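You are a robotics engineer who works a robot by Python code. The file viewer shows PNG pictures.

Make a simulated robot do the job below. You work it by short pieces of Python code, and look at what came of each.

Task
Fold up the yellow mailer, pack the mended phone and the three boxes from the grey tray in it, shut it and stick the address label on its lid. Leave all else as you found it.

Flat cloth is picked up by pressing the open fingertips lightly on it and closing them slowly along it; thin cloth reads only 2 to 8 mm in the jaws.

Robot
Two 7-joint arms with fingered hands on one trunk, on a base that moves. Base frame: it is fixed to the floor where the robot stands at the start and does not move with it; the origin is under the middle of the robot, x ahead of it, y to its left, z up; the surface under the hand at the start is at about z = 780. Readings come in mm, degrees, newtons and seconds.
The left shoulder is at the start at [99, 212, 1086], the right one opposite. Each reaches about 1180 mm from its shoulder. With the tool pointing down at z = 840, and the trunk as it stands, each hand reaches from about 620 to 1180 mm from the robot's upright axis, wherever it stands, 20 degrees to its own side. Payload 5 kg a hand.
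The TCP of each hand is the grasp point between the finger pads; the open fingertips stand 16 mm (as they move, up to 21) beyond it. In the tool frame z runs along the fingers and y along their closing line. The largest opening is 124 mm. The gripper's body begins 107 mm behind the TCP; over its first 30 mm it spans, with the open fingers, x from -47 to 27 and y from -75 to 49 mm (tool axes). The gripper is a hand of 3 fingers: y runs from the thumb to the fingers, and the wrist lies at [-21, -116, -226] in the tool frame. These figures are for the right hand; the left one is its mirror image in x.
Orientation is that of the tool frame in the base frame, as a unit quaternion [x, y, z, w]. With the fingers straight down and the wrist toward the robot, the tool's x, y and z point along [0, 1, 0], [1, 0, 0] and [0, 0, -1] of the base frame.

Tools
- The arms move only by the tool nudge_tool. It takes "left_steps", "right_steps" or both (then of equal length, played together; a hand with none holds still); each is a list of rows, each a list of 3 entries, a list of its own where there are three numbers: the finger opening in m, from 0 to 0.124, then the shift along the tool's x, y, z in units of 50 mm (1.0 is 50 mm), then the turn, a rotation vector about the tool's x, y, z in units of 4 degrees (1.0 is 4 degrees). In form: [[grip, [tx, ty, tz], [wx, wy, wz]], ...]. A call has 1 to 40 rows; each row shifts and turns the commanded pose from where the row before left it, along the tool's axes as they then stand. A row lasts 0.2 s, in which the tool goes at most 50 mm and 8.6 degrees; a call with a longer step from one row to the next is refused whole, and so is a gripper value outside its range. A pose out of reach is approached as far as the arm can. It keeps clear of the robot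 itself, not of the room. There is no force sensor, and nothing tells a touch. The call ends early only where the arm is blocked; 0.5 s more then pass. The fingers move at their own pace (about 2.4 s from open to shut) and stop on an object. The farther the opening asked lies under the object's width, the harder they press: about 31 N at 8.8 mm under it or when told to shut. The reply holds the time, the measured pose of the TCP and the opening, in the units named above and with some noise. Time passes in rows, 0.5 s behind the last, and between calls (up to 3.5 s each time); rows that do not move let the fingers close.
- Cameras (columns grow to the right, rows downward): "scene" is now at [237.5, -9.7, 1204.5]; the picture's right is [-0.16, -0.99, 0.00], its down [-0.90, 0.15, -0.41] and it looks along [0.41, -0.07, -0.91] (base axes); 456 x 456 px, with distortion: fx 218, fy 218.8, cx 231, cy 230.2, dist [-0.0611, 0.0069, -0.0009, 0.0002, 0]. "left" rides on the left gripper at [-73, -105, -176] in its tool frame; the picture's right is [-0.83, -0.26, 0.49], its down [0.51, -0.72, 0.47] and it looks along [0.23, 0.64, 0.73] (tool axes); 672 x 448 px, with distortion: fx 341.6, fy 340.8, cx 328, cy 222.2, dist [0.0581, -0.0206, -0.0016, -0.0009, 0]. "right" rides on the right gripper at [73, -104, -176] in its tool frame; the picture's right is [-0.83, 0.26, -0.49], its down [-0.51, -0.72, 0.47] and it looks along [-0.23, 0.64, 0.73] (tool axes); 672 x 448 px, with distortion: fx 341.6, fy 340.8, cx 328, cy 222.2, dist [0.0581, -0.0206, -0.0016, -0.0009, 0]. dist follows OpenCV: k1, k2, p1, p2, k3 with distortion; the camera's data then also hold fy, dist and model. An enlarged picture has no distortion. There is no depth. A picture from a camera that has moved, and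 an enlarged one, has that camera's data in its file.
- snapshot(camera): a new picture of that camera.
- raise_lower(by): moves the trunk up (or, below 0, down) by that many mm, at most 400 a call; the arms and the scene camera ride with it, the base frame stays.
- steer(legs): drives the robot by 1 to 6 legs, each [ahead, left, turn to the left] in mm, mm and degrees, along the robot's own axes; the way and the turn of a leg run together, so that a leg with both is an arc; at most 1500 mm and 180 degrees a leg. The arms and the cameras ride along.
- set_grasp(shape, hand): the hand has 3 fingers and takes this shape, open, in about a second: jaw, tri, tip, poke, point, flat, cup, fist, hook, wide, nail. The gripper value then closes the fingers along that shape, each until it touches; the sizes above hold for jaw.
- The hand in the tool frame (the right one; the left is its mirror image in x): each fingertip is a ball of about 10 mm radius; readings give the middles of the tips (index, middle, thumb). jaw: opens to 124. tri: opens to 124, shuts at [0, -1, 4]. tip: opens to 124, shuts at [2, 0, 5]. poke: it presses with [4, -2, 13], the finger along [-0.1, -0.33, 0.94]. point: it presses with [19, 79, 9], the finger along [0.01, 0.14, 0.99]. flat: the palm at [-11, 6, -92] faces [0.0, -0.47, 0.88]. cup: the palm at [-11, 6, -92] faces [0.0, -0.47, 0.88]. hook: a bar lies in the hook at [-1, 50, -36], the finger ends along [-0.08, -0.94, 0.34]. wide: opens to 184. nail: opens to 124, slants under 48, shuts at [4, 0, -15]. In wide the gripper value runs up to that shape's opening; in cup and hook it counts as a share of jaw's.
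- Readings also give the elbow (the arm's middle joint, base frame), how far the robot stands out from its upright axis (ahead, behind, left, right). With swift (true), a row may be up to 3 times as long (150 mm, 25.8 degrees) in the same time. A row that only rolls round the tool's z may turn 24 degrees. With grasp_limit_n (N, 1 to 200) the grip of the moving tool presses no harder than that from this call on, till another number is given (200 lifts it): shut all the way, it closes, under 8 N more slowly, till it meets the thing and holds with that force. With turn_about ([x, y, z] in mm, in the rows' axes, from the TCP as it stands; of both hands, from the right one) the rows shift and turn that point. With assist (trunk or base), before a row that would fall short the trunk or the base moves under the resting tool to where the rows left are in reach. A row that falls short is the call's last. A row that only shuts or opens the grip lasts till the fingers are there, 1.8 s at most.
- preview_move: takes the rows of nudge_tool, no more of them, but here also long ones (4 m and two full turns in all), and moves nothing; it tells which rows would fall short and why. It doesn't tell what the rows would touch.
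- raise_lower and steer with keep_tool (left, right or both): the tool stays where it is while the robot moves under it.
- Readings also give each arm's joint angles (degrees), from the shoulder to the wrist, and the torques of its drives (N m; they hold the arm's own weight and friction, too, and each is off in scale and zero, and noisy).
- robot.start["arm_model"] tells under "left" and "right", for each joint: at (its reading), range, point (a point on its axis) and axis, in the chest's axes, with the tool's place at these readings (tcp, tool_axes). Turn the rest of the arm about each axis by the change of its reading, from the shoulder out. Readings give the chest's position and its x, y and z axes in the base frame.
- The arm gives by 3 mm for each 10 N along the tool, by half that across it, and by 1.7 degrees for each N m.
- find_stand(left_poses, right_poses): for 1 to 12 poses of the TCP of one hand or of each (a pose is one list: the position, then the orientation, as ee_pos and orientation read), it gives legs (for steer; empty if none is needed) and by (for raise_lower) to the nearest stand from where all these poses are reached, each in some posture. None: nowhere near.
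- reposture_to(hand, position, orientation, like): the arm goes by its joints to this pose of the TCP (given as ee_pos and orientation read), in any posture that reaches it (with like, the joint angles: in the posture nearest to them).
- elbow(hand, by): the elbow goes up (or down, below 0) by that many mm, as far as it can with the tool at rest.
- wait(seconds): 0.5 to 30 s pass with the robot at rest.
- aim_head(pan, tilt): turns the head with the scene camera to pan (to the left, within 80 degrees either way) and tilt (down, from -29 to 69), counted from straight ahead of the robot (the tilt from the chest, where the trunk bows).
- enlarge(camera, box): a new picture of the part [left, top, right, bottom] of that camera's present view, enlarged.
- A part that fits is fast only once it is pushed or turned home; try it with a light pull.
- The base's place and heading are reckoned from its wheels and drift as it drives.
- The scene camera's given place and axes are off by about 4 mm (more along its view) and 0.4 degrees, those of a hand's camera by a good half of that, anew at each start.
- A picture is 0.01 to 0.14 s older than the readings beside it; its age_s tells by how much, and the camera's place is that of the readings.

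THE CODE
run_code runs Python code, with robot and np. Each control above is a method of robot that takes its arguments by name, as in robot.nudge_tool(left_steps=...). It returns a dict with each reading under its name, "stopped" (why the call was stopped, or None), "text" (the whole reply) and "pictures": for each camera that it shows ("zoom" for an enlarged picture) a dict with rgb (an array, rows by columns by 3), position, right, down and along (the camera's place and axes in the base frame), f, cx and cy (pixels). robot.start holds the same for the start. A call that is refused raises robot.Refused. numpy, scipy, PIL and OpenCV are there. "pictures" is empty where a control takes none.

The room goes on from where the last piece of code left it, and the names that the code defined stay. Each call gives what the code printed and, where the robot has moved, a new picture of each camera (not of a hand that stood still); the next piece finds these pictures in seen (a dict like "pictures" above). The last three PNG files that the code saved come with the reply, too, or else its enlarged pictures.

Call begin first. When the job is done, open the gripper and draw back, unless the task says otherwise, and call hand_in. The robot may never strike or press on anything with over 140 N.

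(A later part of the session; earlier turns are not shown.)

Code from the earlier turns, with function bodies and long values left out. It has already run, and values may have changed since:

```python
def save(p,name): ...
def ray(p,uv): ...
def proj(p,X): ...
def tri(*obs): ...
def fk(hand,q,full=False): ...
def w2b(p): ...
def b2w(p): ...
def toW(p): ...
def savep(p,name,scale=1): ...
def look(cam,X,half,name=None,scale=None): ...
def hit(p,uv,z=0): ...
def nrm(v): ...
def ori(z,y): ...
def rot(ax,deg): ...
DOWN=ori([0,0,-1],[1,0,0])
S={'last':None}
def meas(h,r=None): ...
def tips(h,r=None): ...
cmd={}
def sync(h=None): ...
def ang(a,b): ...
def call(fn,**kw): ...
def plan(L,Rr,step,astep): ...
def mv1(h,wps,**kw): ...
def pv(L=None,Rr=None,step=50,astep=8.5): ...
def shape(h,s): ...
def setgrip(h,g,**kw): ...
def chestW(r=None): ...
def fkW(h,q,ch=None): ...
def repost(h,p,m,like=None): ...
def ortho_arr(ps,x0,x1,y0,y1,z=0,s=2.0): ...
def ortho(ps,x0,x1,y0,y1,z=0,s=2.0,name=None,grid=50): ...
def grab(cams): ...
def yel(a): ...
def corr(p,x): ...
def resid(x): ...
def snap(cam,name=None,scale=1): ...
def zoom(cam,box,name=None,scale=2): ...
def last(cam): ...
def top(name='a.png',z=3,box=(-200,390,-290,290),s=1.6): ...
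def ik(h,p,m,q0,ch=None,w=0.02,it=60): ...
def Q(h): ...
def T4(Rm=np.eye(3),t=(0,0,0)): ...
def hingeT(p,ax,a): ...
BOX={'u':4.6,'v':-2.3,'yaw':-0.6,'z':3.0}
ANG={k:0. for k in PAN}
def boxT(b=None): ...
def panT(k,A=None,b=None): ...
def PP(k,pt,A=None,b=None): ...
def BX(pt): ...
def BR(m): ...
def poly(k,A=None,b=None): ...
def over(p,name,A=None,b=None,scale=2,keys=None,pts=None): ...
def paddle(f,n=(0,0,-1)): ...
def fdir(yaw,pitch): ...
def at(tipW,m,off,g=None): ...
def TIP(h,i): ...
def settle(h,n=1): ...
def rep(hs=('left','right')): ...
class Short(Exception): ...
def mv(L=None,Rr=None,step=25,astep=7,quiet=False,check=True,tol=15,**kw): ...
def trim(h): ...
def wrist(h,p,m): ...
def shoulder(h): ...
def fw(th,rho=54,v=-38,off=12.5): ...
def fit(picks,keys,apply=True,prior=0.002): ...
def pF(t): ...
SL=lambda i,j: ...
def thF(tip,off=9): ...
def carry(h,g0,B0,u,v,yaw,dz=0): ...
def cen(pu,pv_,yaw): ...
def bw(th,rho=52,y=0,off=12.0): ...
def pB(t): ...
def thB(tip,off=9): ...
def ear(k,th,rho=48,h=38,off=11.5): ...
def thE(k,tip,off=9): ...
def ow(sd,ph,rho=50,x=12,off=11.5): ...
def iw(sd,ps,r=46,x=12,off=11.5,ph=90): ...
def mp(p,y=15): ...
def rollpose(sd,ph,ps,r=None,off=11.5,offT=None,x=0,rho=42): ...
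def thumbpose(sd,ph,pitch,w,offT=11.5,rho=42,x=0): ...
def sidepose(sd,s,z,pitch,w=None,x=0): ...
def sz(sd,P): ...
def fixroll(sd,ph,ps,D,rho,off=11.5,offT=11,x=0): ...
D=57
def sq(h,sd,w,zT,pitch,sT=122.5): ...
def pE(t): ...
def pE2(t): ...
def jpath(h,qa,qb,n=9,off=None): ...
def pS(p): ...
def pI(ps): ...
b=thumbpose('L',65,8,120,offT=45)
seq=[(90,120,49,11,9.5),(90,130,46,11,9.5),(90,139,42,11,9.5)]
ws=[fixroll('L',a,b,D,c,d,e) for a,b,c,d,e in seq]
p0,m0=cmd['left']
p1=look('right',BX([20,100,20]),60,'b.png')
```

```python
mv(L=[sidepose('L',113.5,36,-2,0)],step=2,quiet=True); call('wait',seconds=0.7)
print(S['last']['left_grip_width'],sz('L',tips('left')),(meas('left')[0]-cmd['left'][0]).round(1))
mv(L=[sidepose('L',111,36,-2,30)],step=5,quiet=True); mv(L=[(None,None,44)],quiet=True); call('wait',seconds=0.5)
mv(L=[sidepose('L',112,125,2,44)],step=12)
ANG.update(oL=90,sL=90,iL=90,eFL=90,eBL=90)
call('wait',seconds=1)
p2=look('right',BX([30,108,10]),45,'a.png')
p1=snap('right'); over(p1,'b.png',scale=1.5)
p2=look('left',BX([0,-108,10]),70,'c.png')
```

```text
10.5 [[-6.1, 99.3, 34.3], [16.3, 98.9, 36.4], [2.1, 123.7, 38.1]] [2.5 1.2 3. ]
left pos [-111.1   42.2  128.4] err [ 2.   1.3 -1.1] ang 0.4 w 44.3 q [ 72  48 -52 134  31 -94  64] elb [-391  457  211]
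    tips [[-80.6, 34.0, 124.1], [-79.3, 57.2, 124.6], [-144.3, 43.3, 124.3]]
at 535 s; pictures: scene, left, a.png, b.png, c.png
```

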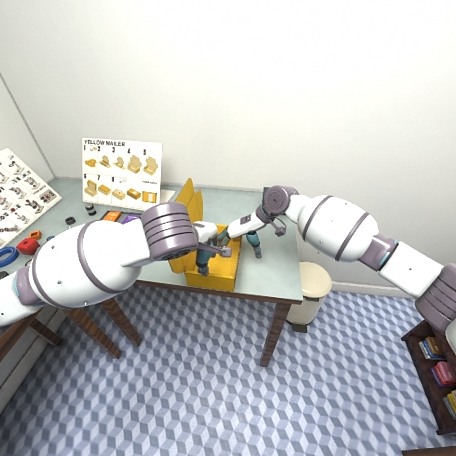

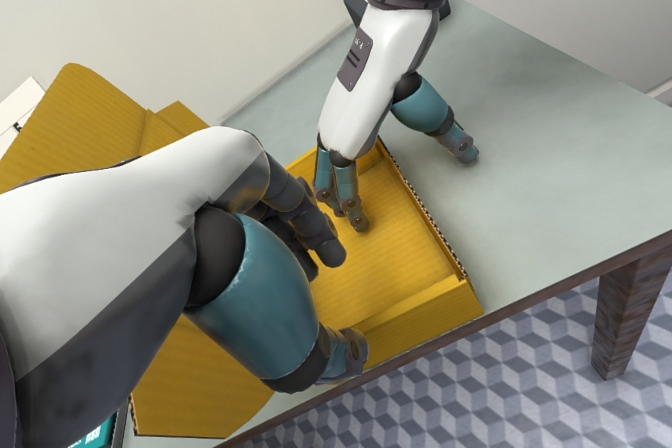

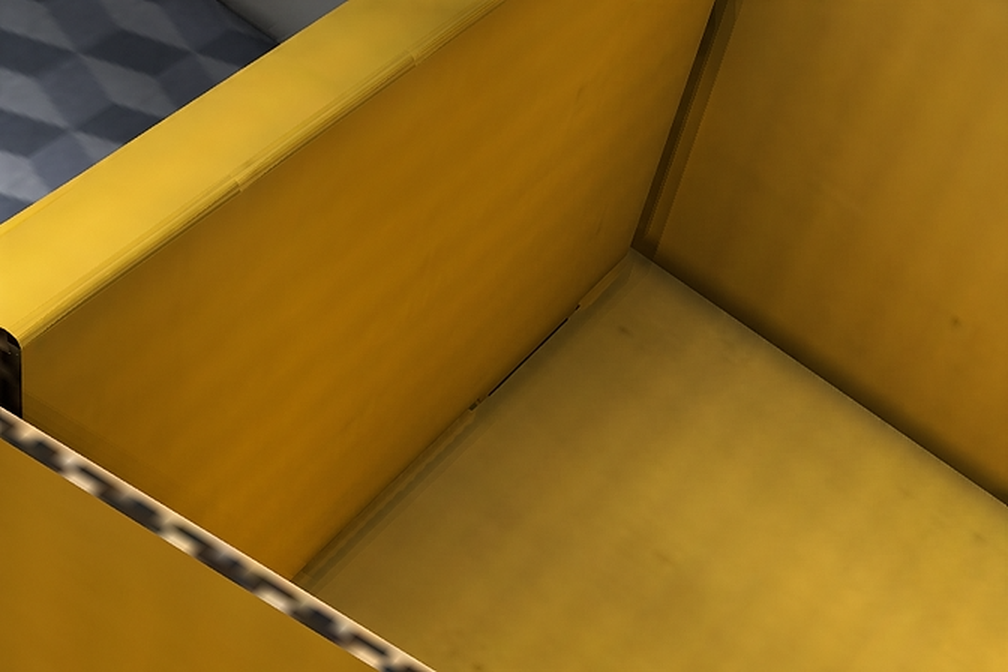

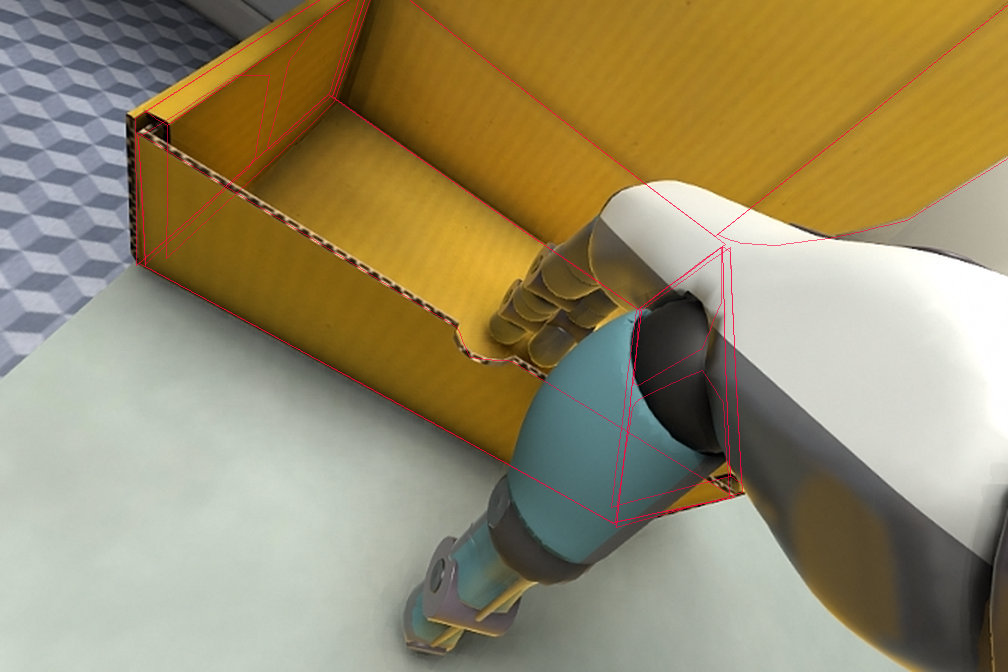

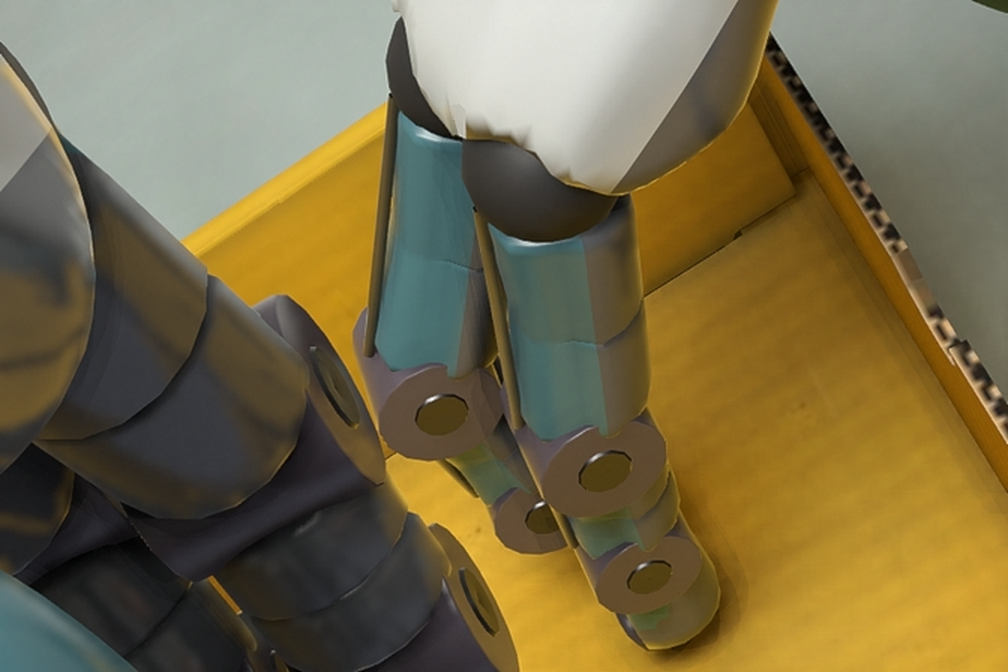

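```python
p0,m0=cmd['right']
mv(Rr=[(p0+[0,0,120],m0),([-20,-260,200],rot('z',50)@DOWN,100)],step=20); trim('right')
BOX.update(u=-1.5,v=39.5)
mv(L=[sidepose('L',111,37,0,44)],step=12,quiet=True)
mv(L=[(None,None,0)],grasp_limit_n=18,quiet=True); call('wait',seconds=0.7); rep(['left'])
g0=cmd['left']; B0=dict(BOX)
path=[(20,55,70),(30,90,30),(30,110,-2)]
mv(L=[carry('left',g0,B0,*x,3) for x in path],step=10,astep=3.5)
mv(L=[carry('left',g0,B0,*path[-1],0)],quiet=True)
BOX.update(u=30,v=110,yaw=0)
mv(L=[(None,None,44)],quiet=True); call('wait',seconds=0.5)
p0,m0=cmd['left']; mv(L=[(p0+[0,0,90],m0),([-30,330,200],rot('z',-50)@DOWN,100)],step=20)
p3=look('scene',[30,110,80],250); over(p3,'a.png')
```

```text
right pos [ -20.3 -261.   198.7] err [-0.3 -1.  -1.3] ang 0.3 w 99.4 q [ 95  57 -64 112  80 -64   2] elb [-378 -682  348]
    tips [[11.0, -209.4, 193.9], [30.4, -224.9, 195.1], [-60.2, -307.4, 194.1]]
right pos [ -20.9 -258.1  200.8] err [-0.9  1.9  0.8] ang 0.2 w 99.4 q [ 95  56 -64 112  80 -64   2] elb [-377 -681  348]
    tips [[10.4, -206.4, 195.9], [29.8, -221.9, 197.1], [-60.8, -304.5, 196.3]]
left pos [-111.6   43.6   41.4] err [ 0.8  2.  -0.1] ang 0.3 w 6.4 q [ 67  48 -57 130  25 -86  64] elb [-419  460  188]
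    tips [[-102.2, 35.6, 37.7], [-101.2, 59.7, 37.1], [-126.6, 43.5, 37.7]]
left pos [ 36.  222.5  44.6] err [2.1 1.6 0.1] ang 0.5 w 5.0 q [ 83  50 -56  78 103 -79 -73] elb [-362  473  274]
    tips [[27.8, 213.0, 39.6], [51.3, 213.3, 40.9], [36.7, 237.3, 41.4]]
left pos [-29.7 331.1 198.5] err [ 0.3  1.1 -1.5] ang 0.3 w 91.5 q [ 84  75 -51 102 100 -64 -29] elb [-502  577  377]
    tips [[0.2, 281.6, 193.8], [18.9, 297.9, 193.9], [-66.6, 375.2, 195.0]]
at 557 s; pictures: scene, right, left, a.png
```

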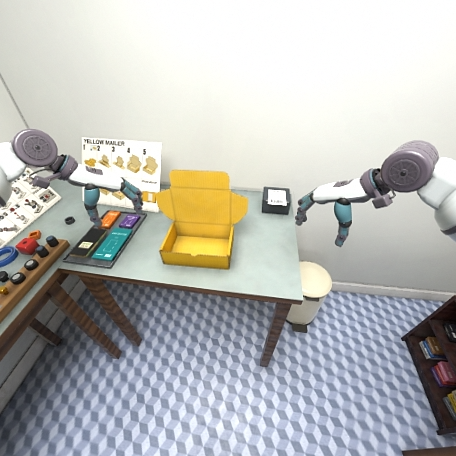

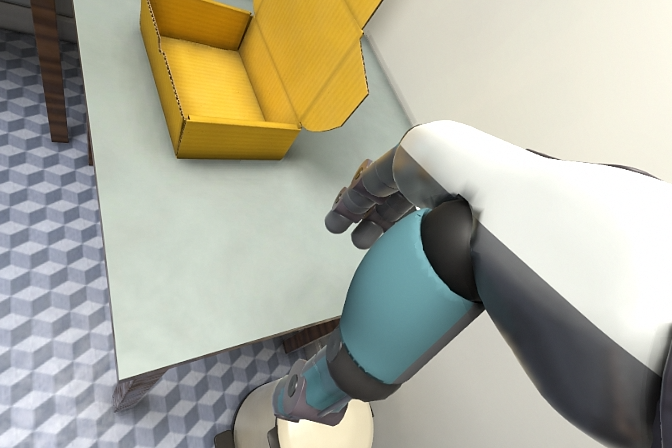

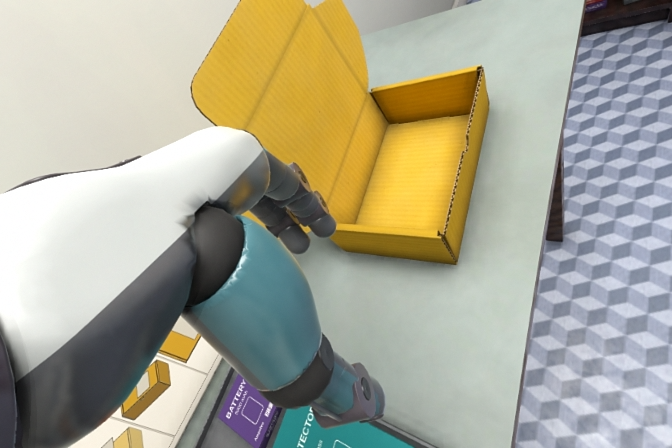

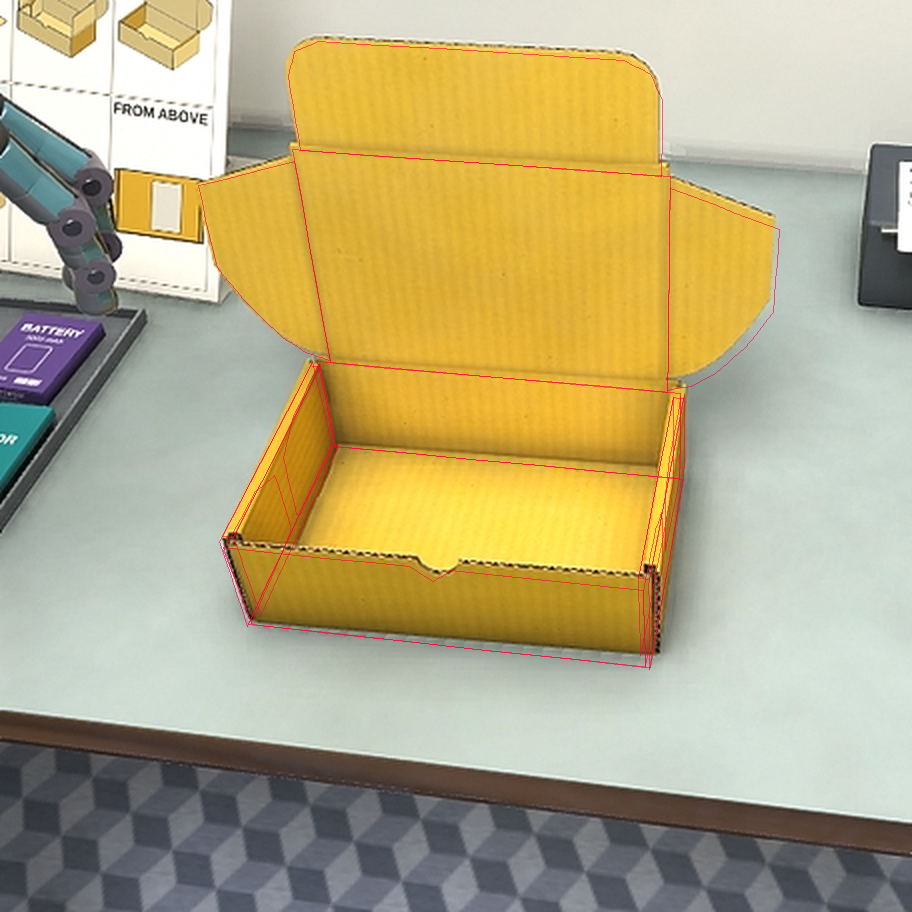

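```python
mv(Rr=[([-40,-330,200],rot('z',50)@DOWN,100)],quiet=True)
r=call('steer',legs=[[0,220,0]],keep_tool='left'); call('wait',seconds=1.5); sync(); rep(); print(chestW()[0])
mv(L=[([-20,560,170],rot('z',-15)@DOWN,110)])
call('wait',seconds=0.5)
pa=look('left',[70,470,10],130,'a.png')
pa0=snap('left')
call('aim_head',pan=15,tilt=42)
```

```text
left pos [-28.9 324.3 197.2] err [0. 0. 0.] ang 0.0 w 98.0 q [ 89  59 -56 114  80 -66  -1] elb [-395  729  330]
    tips [[1.9, 274.0, 191.9], [21.9, 289.8, 192.6], [-68.4, 371.0, 193.6]]
right pos [ -38.1 -116.7  201.1] err [0. 0. 0.] ang 0.0 w 99.4 q [ 93  64 -61 113  86 -62  -5] elb [-426 -504  357]
    tips [[-6.8, -65.0, 196.2], [12.6, -80.5, 197.4], [-78.0, -163.1, 196.6]]
[-663.26  124.77  453.9 ]
left pos [-19.1 560.3 171.5] err [0.9 0.3 1.5] ang 0.5 w 107.2 q [ 80  78 -52 110  73 -57  17] elb [-529  799  382]
    tips [[40.9, 535.1, 165.6], [47.1, 558.7, 166.1], [-82.4, 578.1, 170.0]]
at 569 s; pictures: scene, right, left, a.png
```

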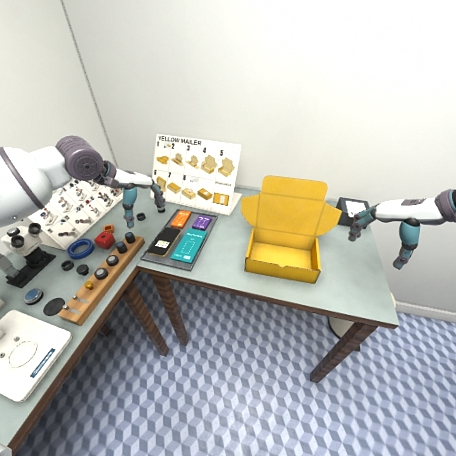

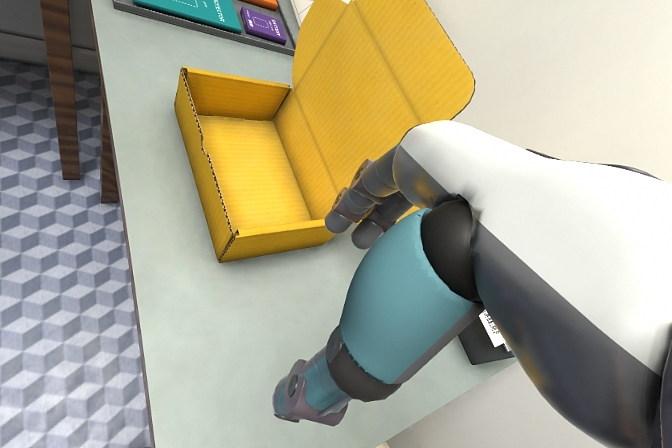

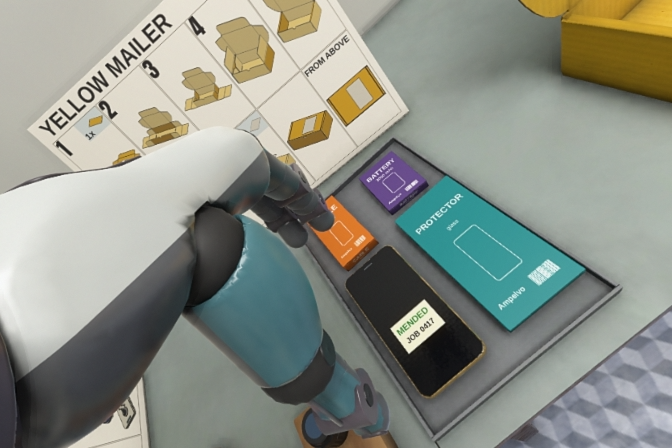

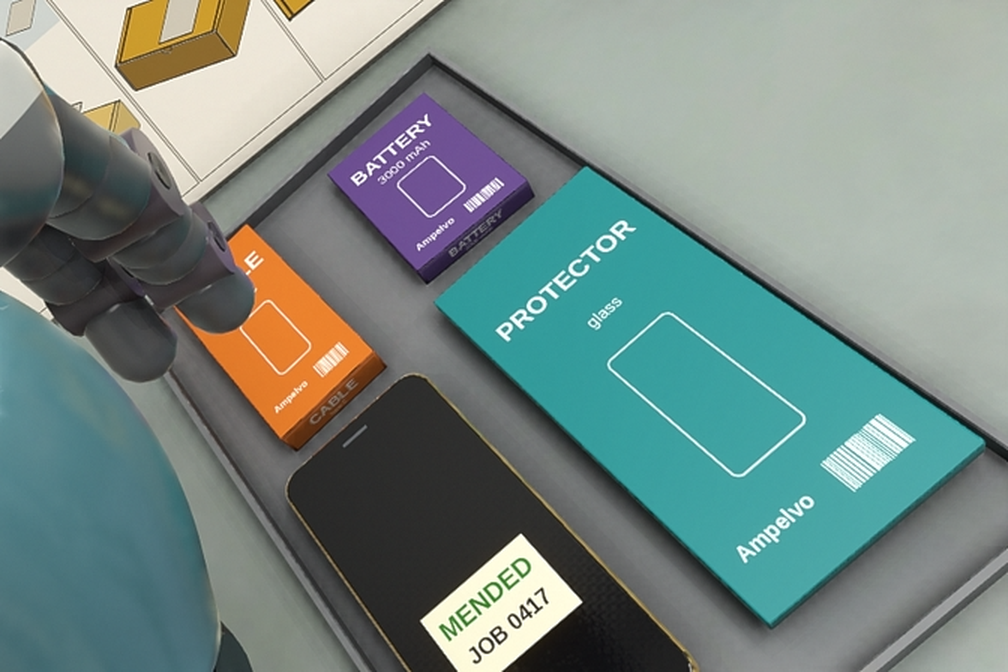

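```python
pb=look('scene',[60,470,10],135,'a.png',2.2)
mv(L=[([70,600,150],rot('z',-25)@DOWN,110)]); call('wait',seconds=0.5)
pc=look('left',[80,470,10],120,'b.png')
sc=snap('scene'); print(hit(sc,(25,282)),hit(sc,(22,237),200),hit(sc,(22,237),250))
```

```text
left pos [ 71.2 600.1 150.2] err [1.2 0.1 0.2] ang 0.2 w 107.7 q [ 84  67 -52  89  83 -58  -9] elb [-456  766  346]
    tips [[126.0, 565.1, 144.3], [136.2, 587.2, 145.1], [11.9, 628.5, 148.6]]
[-282.64  934.59    0.  ] [-239.83  825.77  200.  ] [-271.73  741.66  250.  ]
at 571 s; pictures: scene, left, a.png, b.png
```

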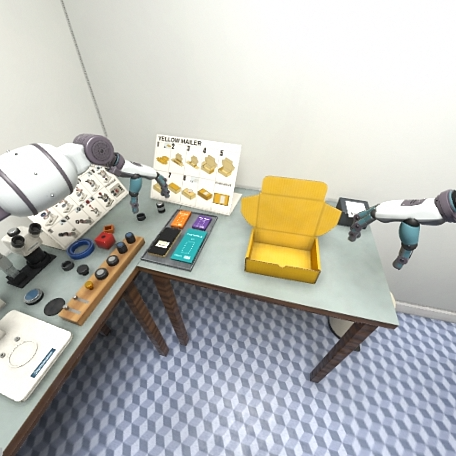

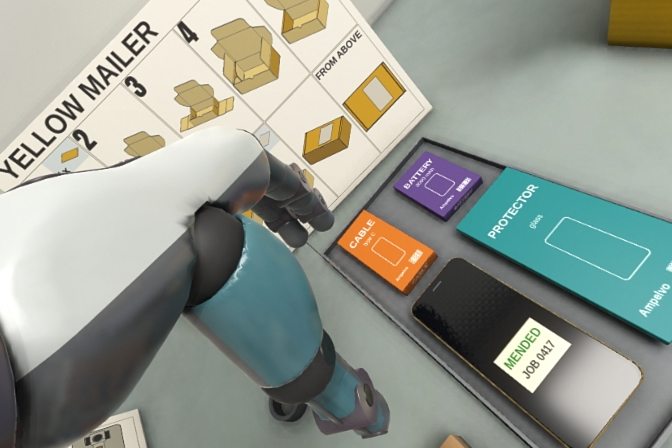

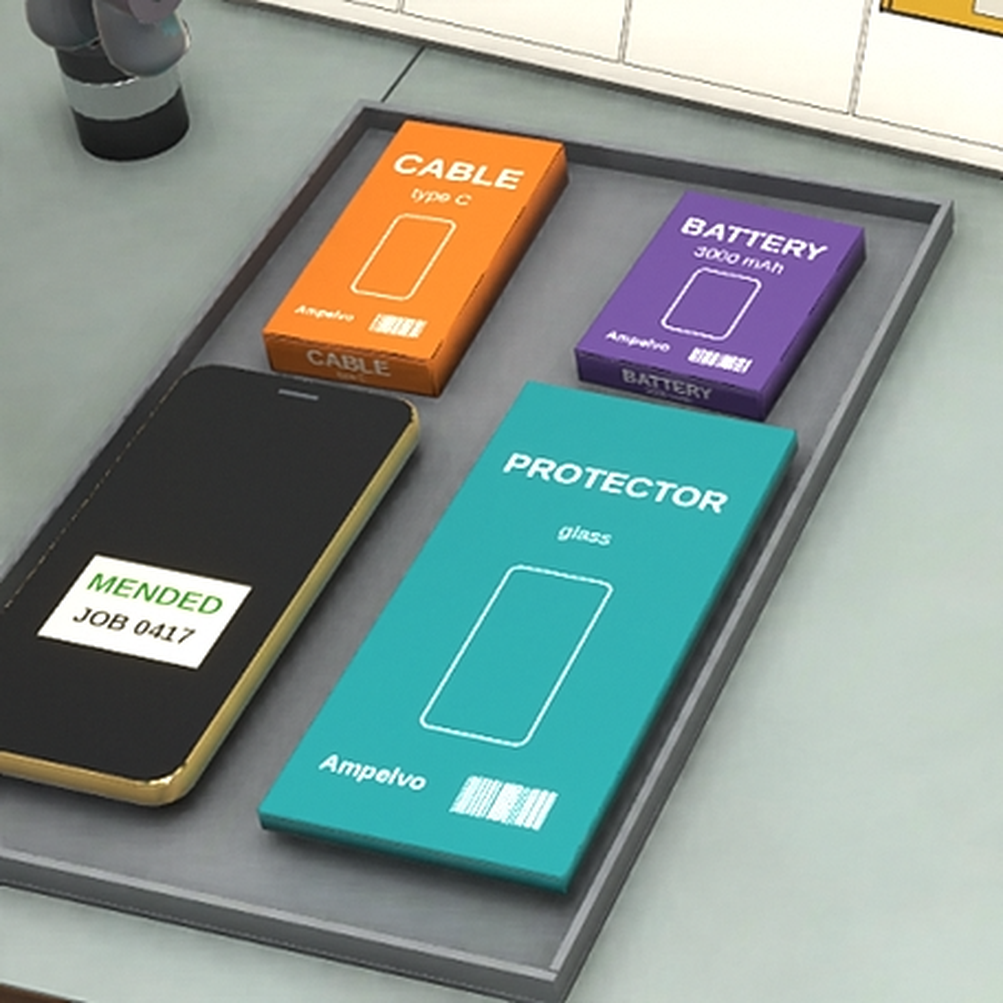

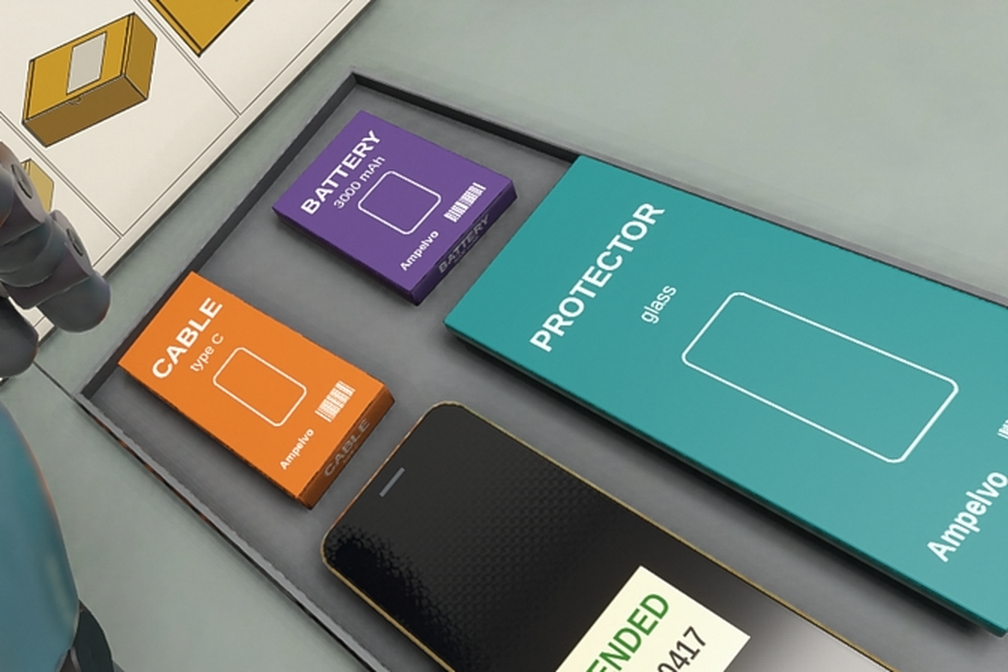

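```python
def U(p,s,uv): return (p,(uv[0]/s-.5,uv[1]/s-.5))
A=lambda uv:U(pa,1.5,uv); Bq=lambda uv:U(pb,2.2,uv); C=lambda uv:U(pc,1.5,uv)
pts={
'bat FR(far right)':[A((424,93)),Bq((864,225)),C((361,111))],
'bat FL':[A((329,173)),Bq((685,192)),C((273,208))],
'bat NL':[A((422,271)),Bq((574,349)),C((414,291))],
'bat NR':[A((531,182)),Bq((766,391)),C((514,181))],
'bat NL bot':[A((428,284)),Bq((578,379)),C((418,305))],
'cab FR':[A((248,225)),Bq((564,143)),C((192,271))],
'cab FL':[Bq((405,121)),C((118,363))],
'cab NL':[A((284,439)),Bq((262,330)),C((298,499))],
'cab NR':[A((373,351)),Bq((432,362)),C((383,383))],
'cab NR bot':[A((386,368)),Bq((439,396)),C((395,399))],
'pro FL':[A((434,301)),Bq((526,381)),C((444,323))],
'pro FR':[A((585,167)),Bq((796,430)),C((580,156))],
'pro NL':[A((769,622)),Bq((258,812))],
'pro NR':[A((985,440)),Bq((567,875))],
'ph lab FR':[A((523,534)),Bq((251,587)),C((641,566))],
'ph lab NR':[A((582,602)),Bq((200,668)),C((750,637))],
'tray FR':[A((431,53)),Bq((952,200)),C((352,68))],
'tray FL':[Bq((362,100)),C((76,395))],
}
for k,o in pts.items():
    X,e=tri(*o); print(k,X.round(1),e)
ortho([pb],-120,230,350,620,z=18,s=3,name='a.png',grid=20)
ortho([pa0],-120,230,350,620,z=18,s=3,name='b.png',grid=20)
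```

```text
bat FR(far right) [194.1 414.5  17. ] [1.1, 0.6, 0.7]
bat FL [196.5 471.6  17.2] [0.3, 0.3, 0.5]
bat NL [118.  475.5  18.2] [1.0, 0.5, 0.6]
bat NR [116.6 418.   15.7] [1.5, 1.2, 0.6]
bat NL bot [119.4 476.2   6.3] [0.9, 0.2, 0.9]
cab FR [206.7 515.   19.2] [1.2, 0.3, 0.9]
cab FL [204.6 566.1  20.2] [0.5, 0.5]
cab NL [100.6 563.5  20.1] [0.9, 0.9, 0.2]
cab NR [103.8 512.3  18.3] [1.0, 0.5, 1.2]
cab NR bot [102.9 512.4   5.4] [1.7, 0.5, 1.2]
pro FL [ 99.5 481.6  21.2] [0.5, 0.2, 0.4]
pro FR [ 99.5 402.2  20.9] [1.1, 0.3, 0.9]
pro NL [-62.9 482.9  19.5] [0.2, 0.2]
pro NR [-63.  402.9  19.7] [0.7, 0.7]
ph lab FR [  4.  517.8  22.8] [0.7, 0.4, 0.4]
ph lab NR [-25.2 518.   22.1] [1.1, 0.8, 0.6]
tray FR [217.  394.6  12.3] [2.3, 1.1, 1.3]
tray FL [217.7 588.4  13.8] [0.4, 0.4]
at 571 s; pictures: a.png, b.png
```

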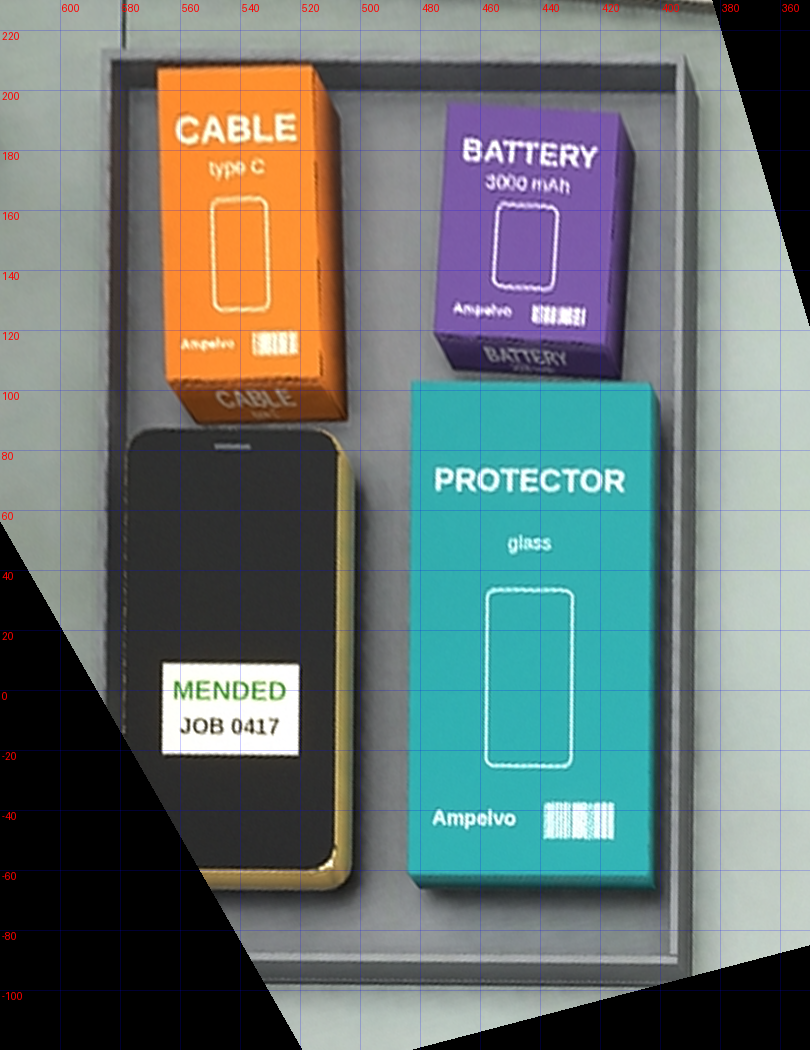

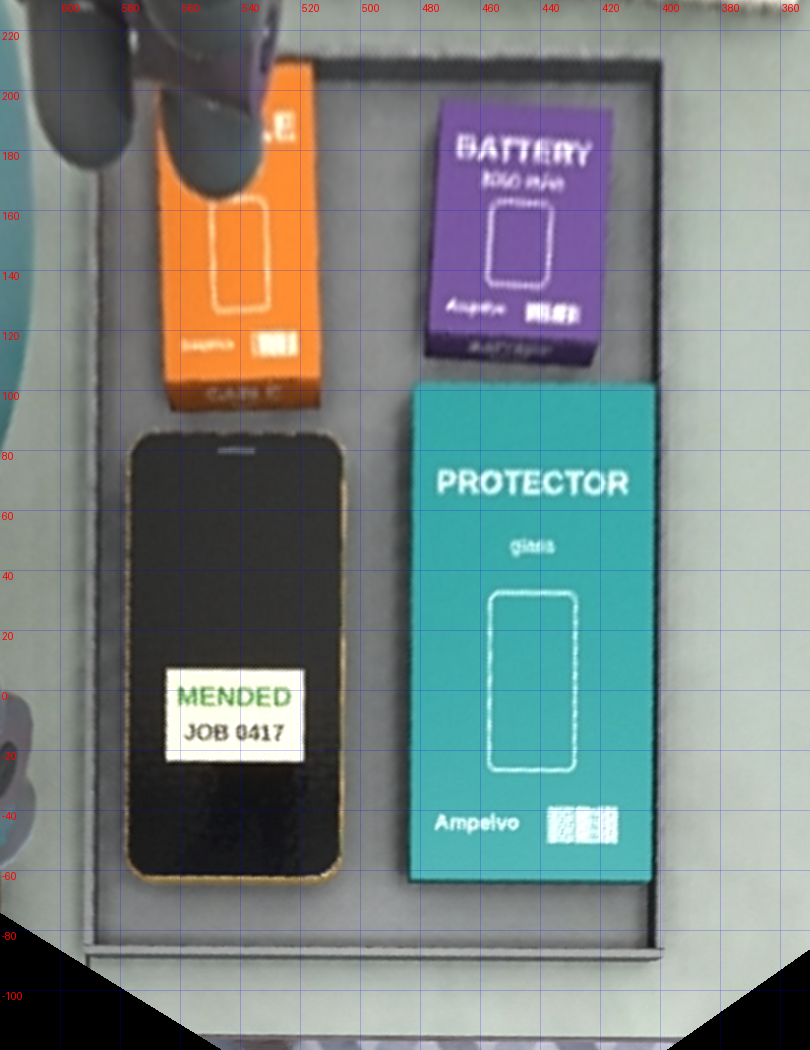

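```python
pd=look('left',[10,520,15],95,'c.png')
ortho([pa0],-100,120,380,600,z=22.3,s=4,name='a.png',grid=10)
p3=look('scene',[30,110,60],170); over(p3,'b.png',b={'u':35,'v':109,'yaw':2.2,'z':4.5})
```

```text
at 571 s; pictures: c.png, a.png, b.png
```

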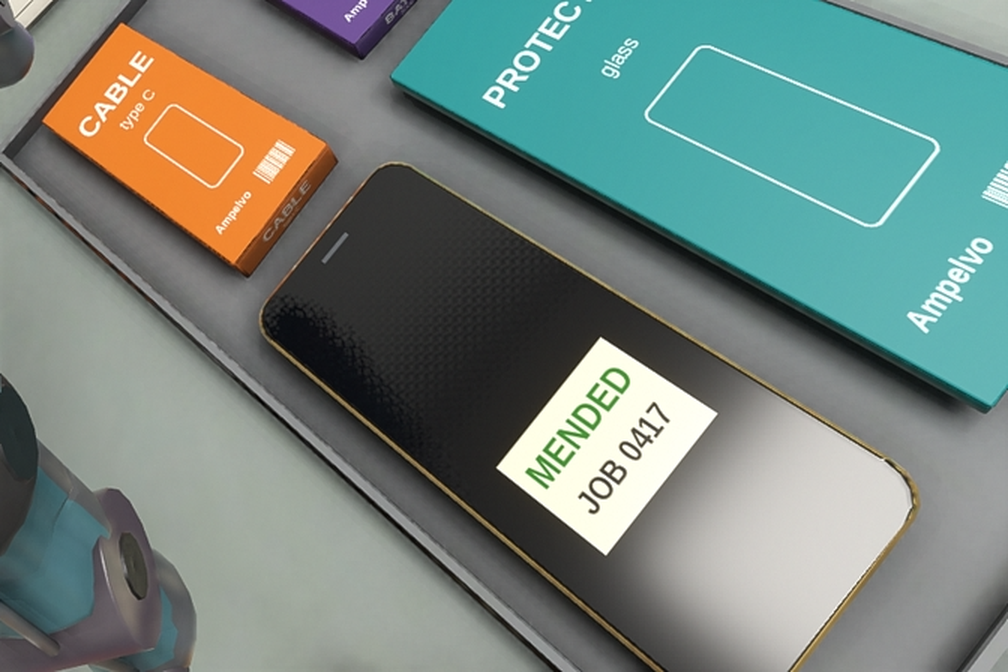

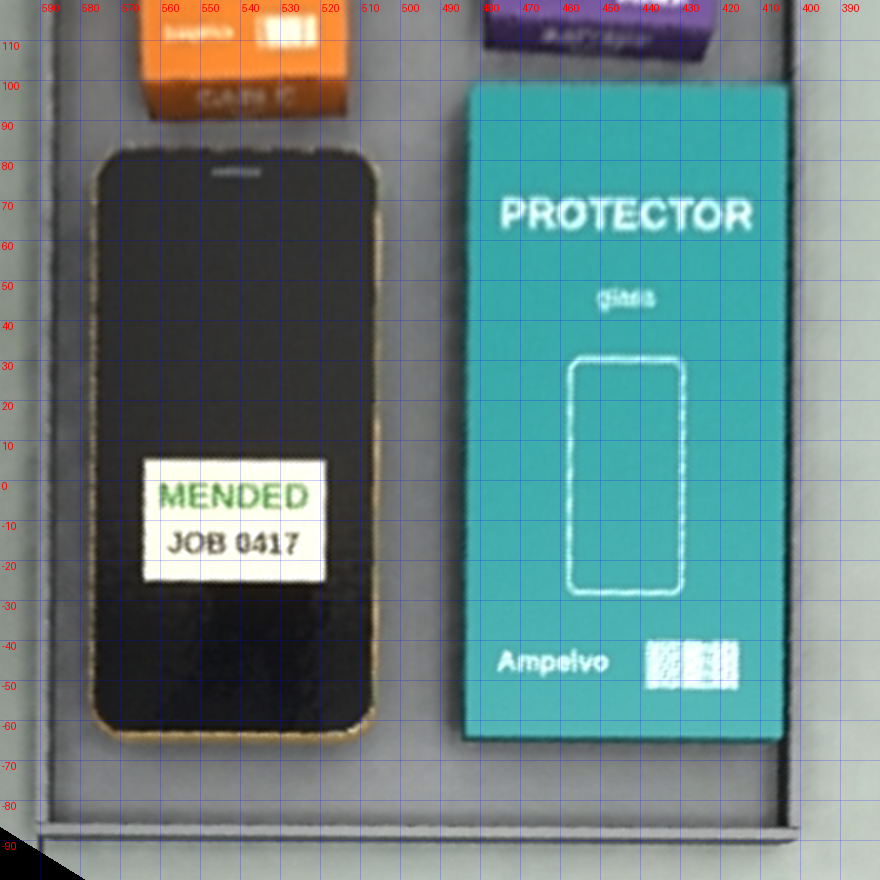

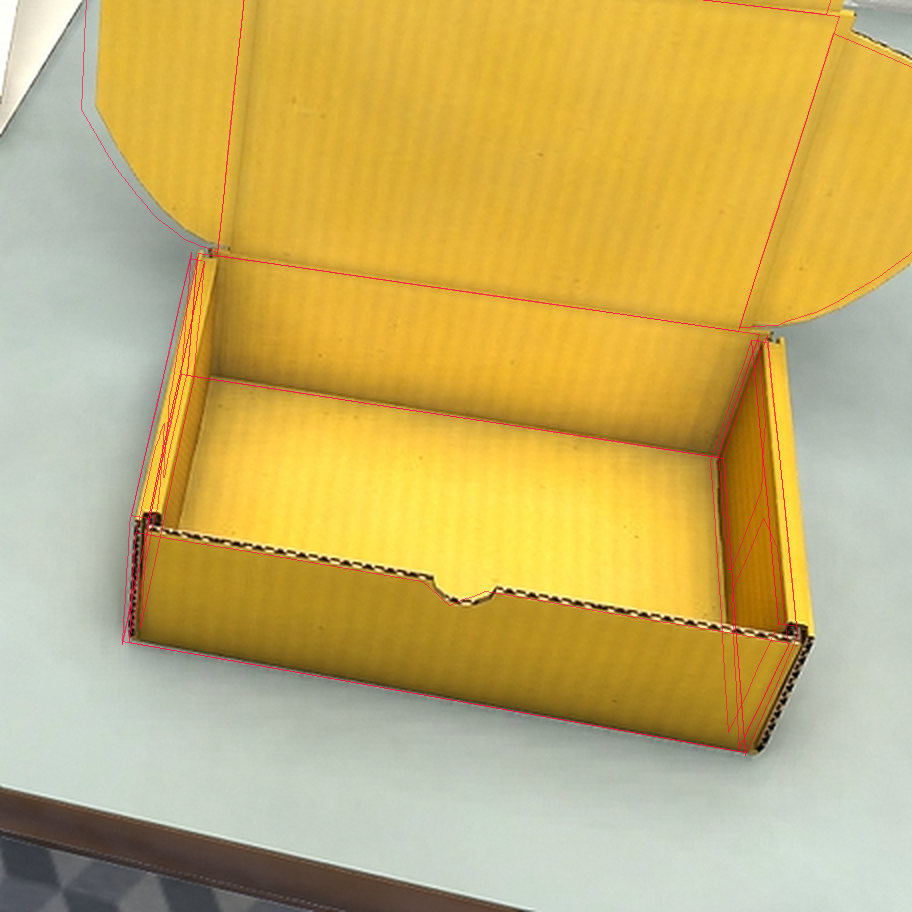

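```python
BOX.update(u=36,v=105,yaw=2.2)
mv(L=[([0,470,200],rot('z',-30)@DOWN,100)])
call('aim_head',pan=55,tilt=25); m1=snap('scene'); savep(m1,'a.png',2)
print(m1['position'])
for z in (0,):
    ortho([m1],-800,400,550,1250,z=0,s=0.9,name='b.png',grid=100)
```

```text
left pos [  0.3 469.3 200.6] err [ 0.3 -0.7  0.6] ang 0.4 w 98.0 q [ 86  69 -52 109  77 -63   7] elb [-463  771  354]
    tips [[47.0, 431.3, 195.5], [59.7, 453.1, 195.0], [-52.9, 500.1, 197.3]]
[-525.64  203.19  630.79]
at 574 s; pictures: scene, left, a.png, b.png
```

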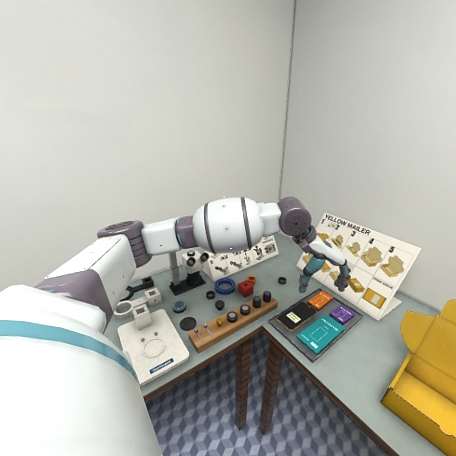

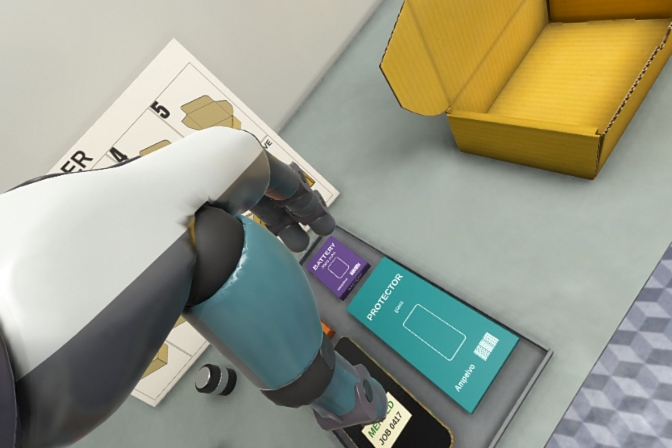

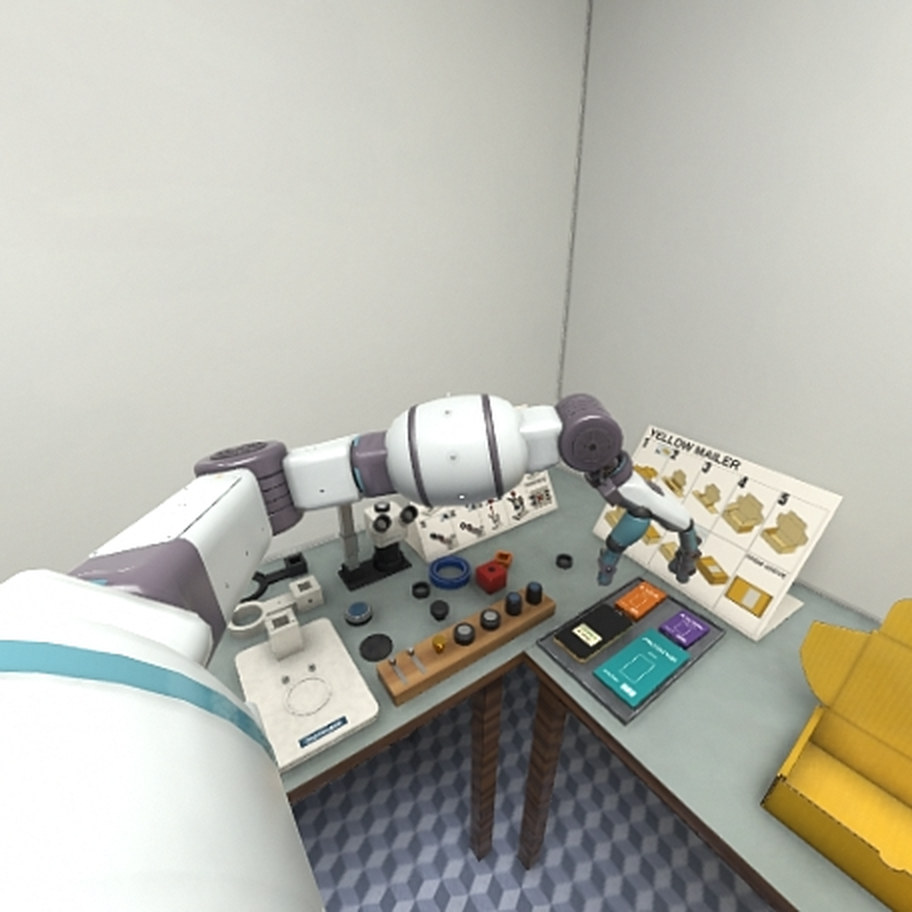

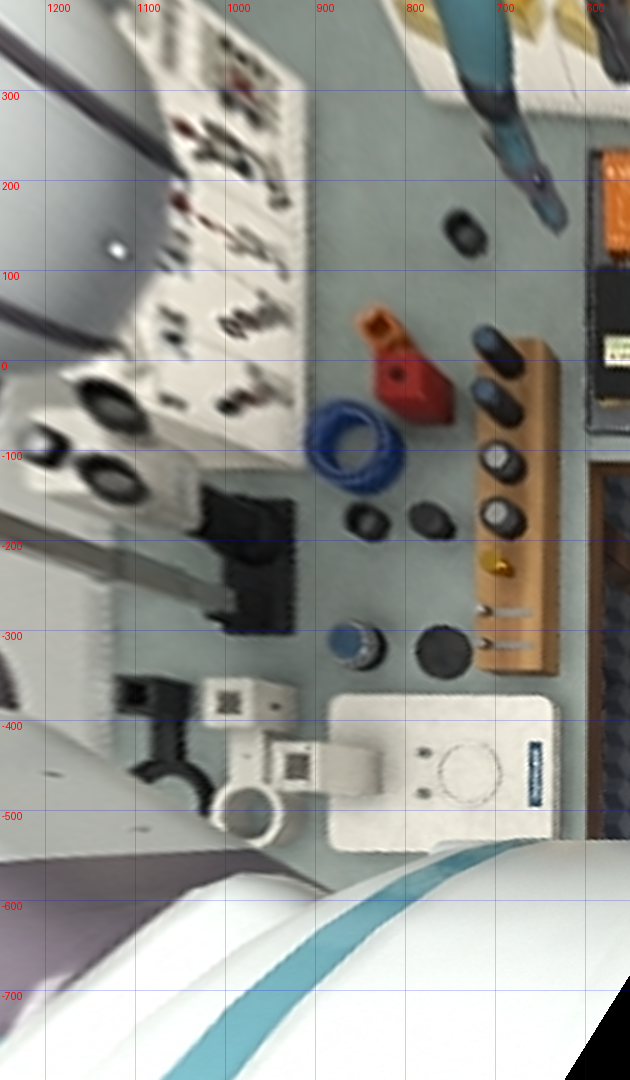

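```python
call('aim_head',pan=15,tilt=42)
mG=rot('z',-90.3)@DOWN@rot('x',2.5)
mv(L=[([10,542.5,110],mG,76)]); call('wait',seconds=0.8); trim('left')
mv(L=[([10,542.5,48],mG)],step=12); print(S['last']['left_fingertips'])
p=look('left',[10,530,25],75,'a.png')
```

```text
left pos [ 10.8 542.5 111.7] err [ 0.8 -0.   1.7] ang 0.3 w 76.4 q [ 86  59 -54  80 106 -86 -75] elb [-405  729  316]
    tips [[1.4, 495.6, 104.7], [25.1, 494.6, 104.7], [10.5, 590.4, 109.9]]
left pos [  9.7 541.4 110.4] err [-0.3 -1.1  0.4] ang 0.2 w 76.5 q [ 86  59 -54  80 106 -85 -75] elb [-400  731  318]
    tips [[0.1, 494.0, 103.7], [24.2, 493.6, 103.4], [9.8, 590.4, 108.6]]
left pos [  8.8 541.1  47.6] err [-1.2 -1.4 -0.4] ang 0.2 w 76.5 q [ 82  58 -55  77 105 -81 -79] elb [-402  727  296]
    tips [[-0.9, 493.7, 40.9], [23.2, 493.2, 40.6], [8.8, 590.1, 45.8]]
[[-9.4, 47.7, 4.8], [14.7, 48.0, 5.0], [-0.2, -48.9, 3.8]]
at 582 s; pictures: scene, left, a.png
```

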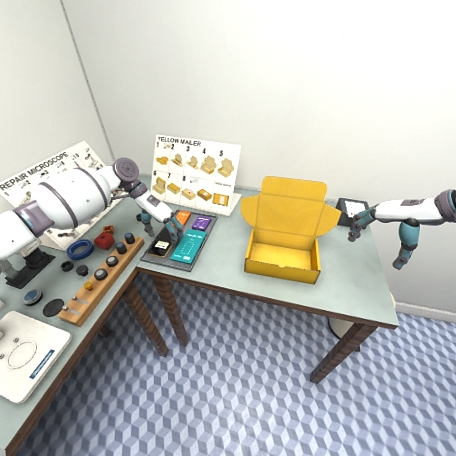

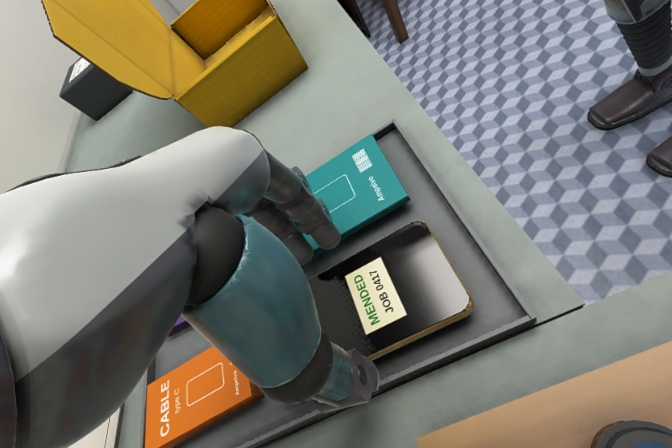

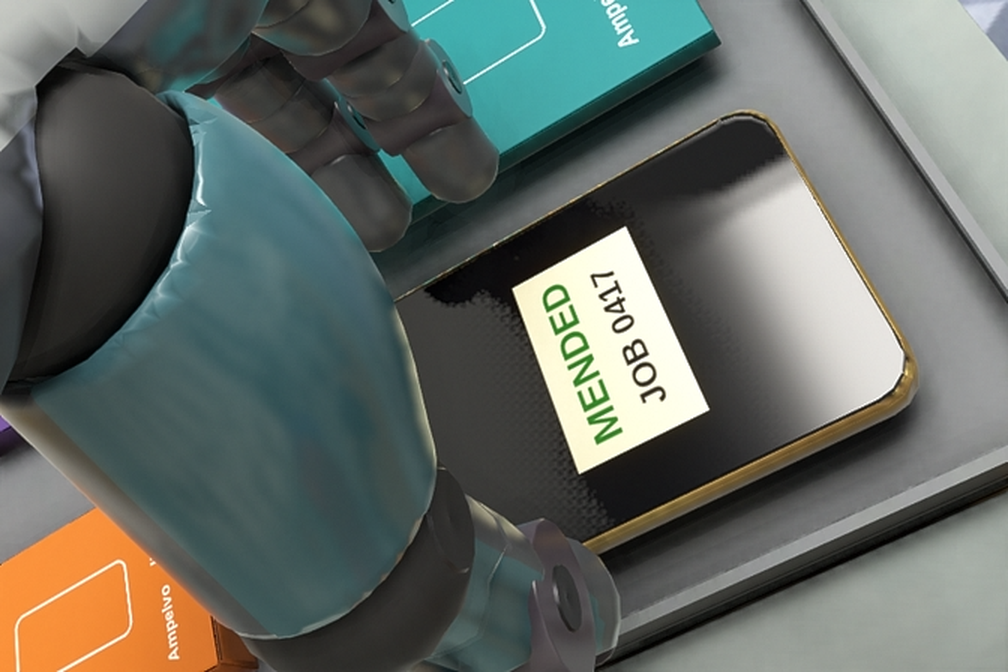

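```python
print(hit(p,(513/1.5-.5,287/1.5-.5),22.4),hit(p,(627/1.5-.5,226/1.5-.5),22.4),hit(p,(709/1.5-.5,410/1.5-.5),22.4))
print(tri(U(p,1.5,(513,287)),A((523,534)),Bq((251,587)),C((641,566))))
mv(L=[([10.5,543.3,25],mG)],step=5)
mv(L=[(None,None,60)],grasp_limit_n=12,quiet=True); call('wait',seconds=1); rep(['left'])
p=look('left',[10,530,25],75,'a.png')
```

```text
[  5.17 517.18  22.4 ] [-24.87 517.77  22.4 ] [-24.18 562.93  22.4 ]
(array([  4.25, 517.74,  22.86]), [0.8, 0.9, 0.2, 0.3])
left pos [  9.5 542.9  24.5] err [-1.  -0.4 -0.5] ang 0.3 w 76.5 q [ 81  57 -55  76 105 -80 -80] elb [-403  722  286]
    tips [[-0.2, 495.5, 17.9], [23.9, 495.1, 17.6], [9.5, 591.9, 22.6]]
left pos [ 10.3 543.1  23.8] err [-0.2 -0.2 -1.2] ang 0.2 w 65.3 q [ 81  57 -55  76 105 -80 -80] elb [-405  718  288]
    tips [[1.3, 501.8, 16.8], [24.9, 500.2, 17.8], [10.7, 588.5, 21.6]]
at 585 s; pictures: scene, left, a.png
```

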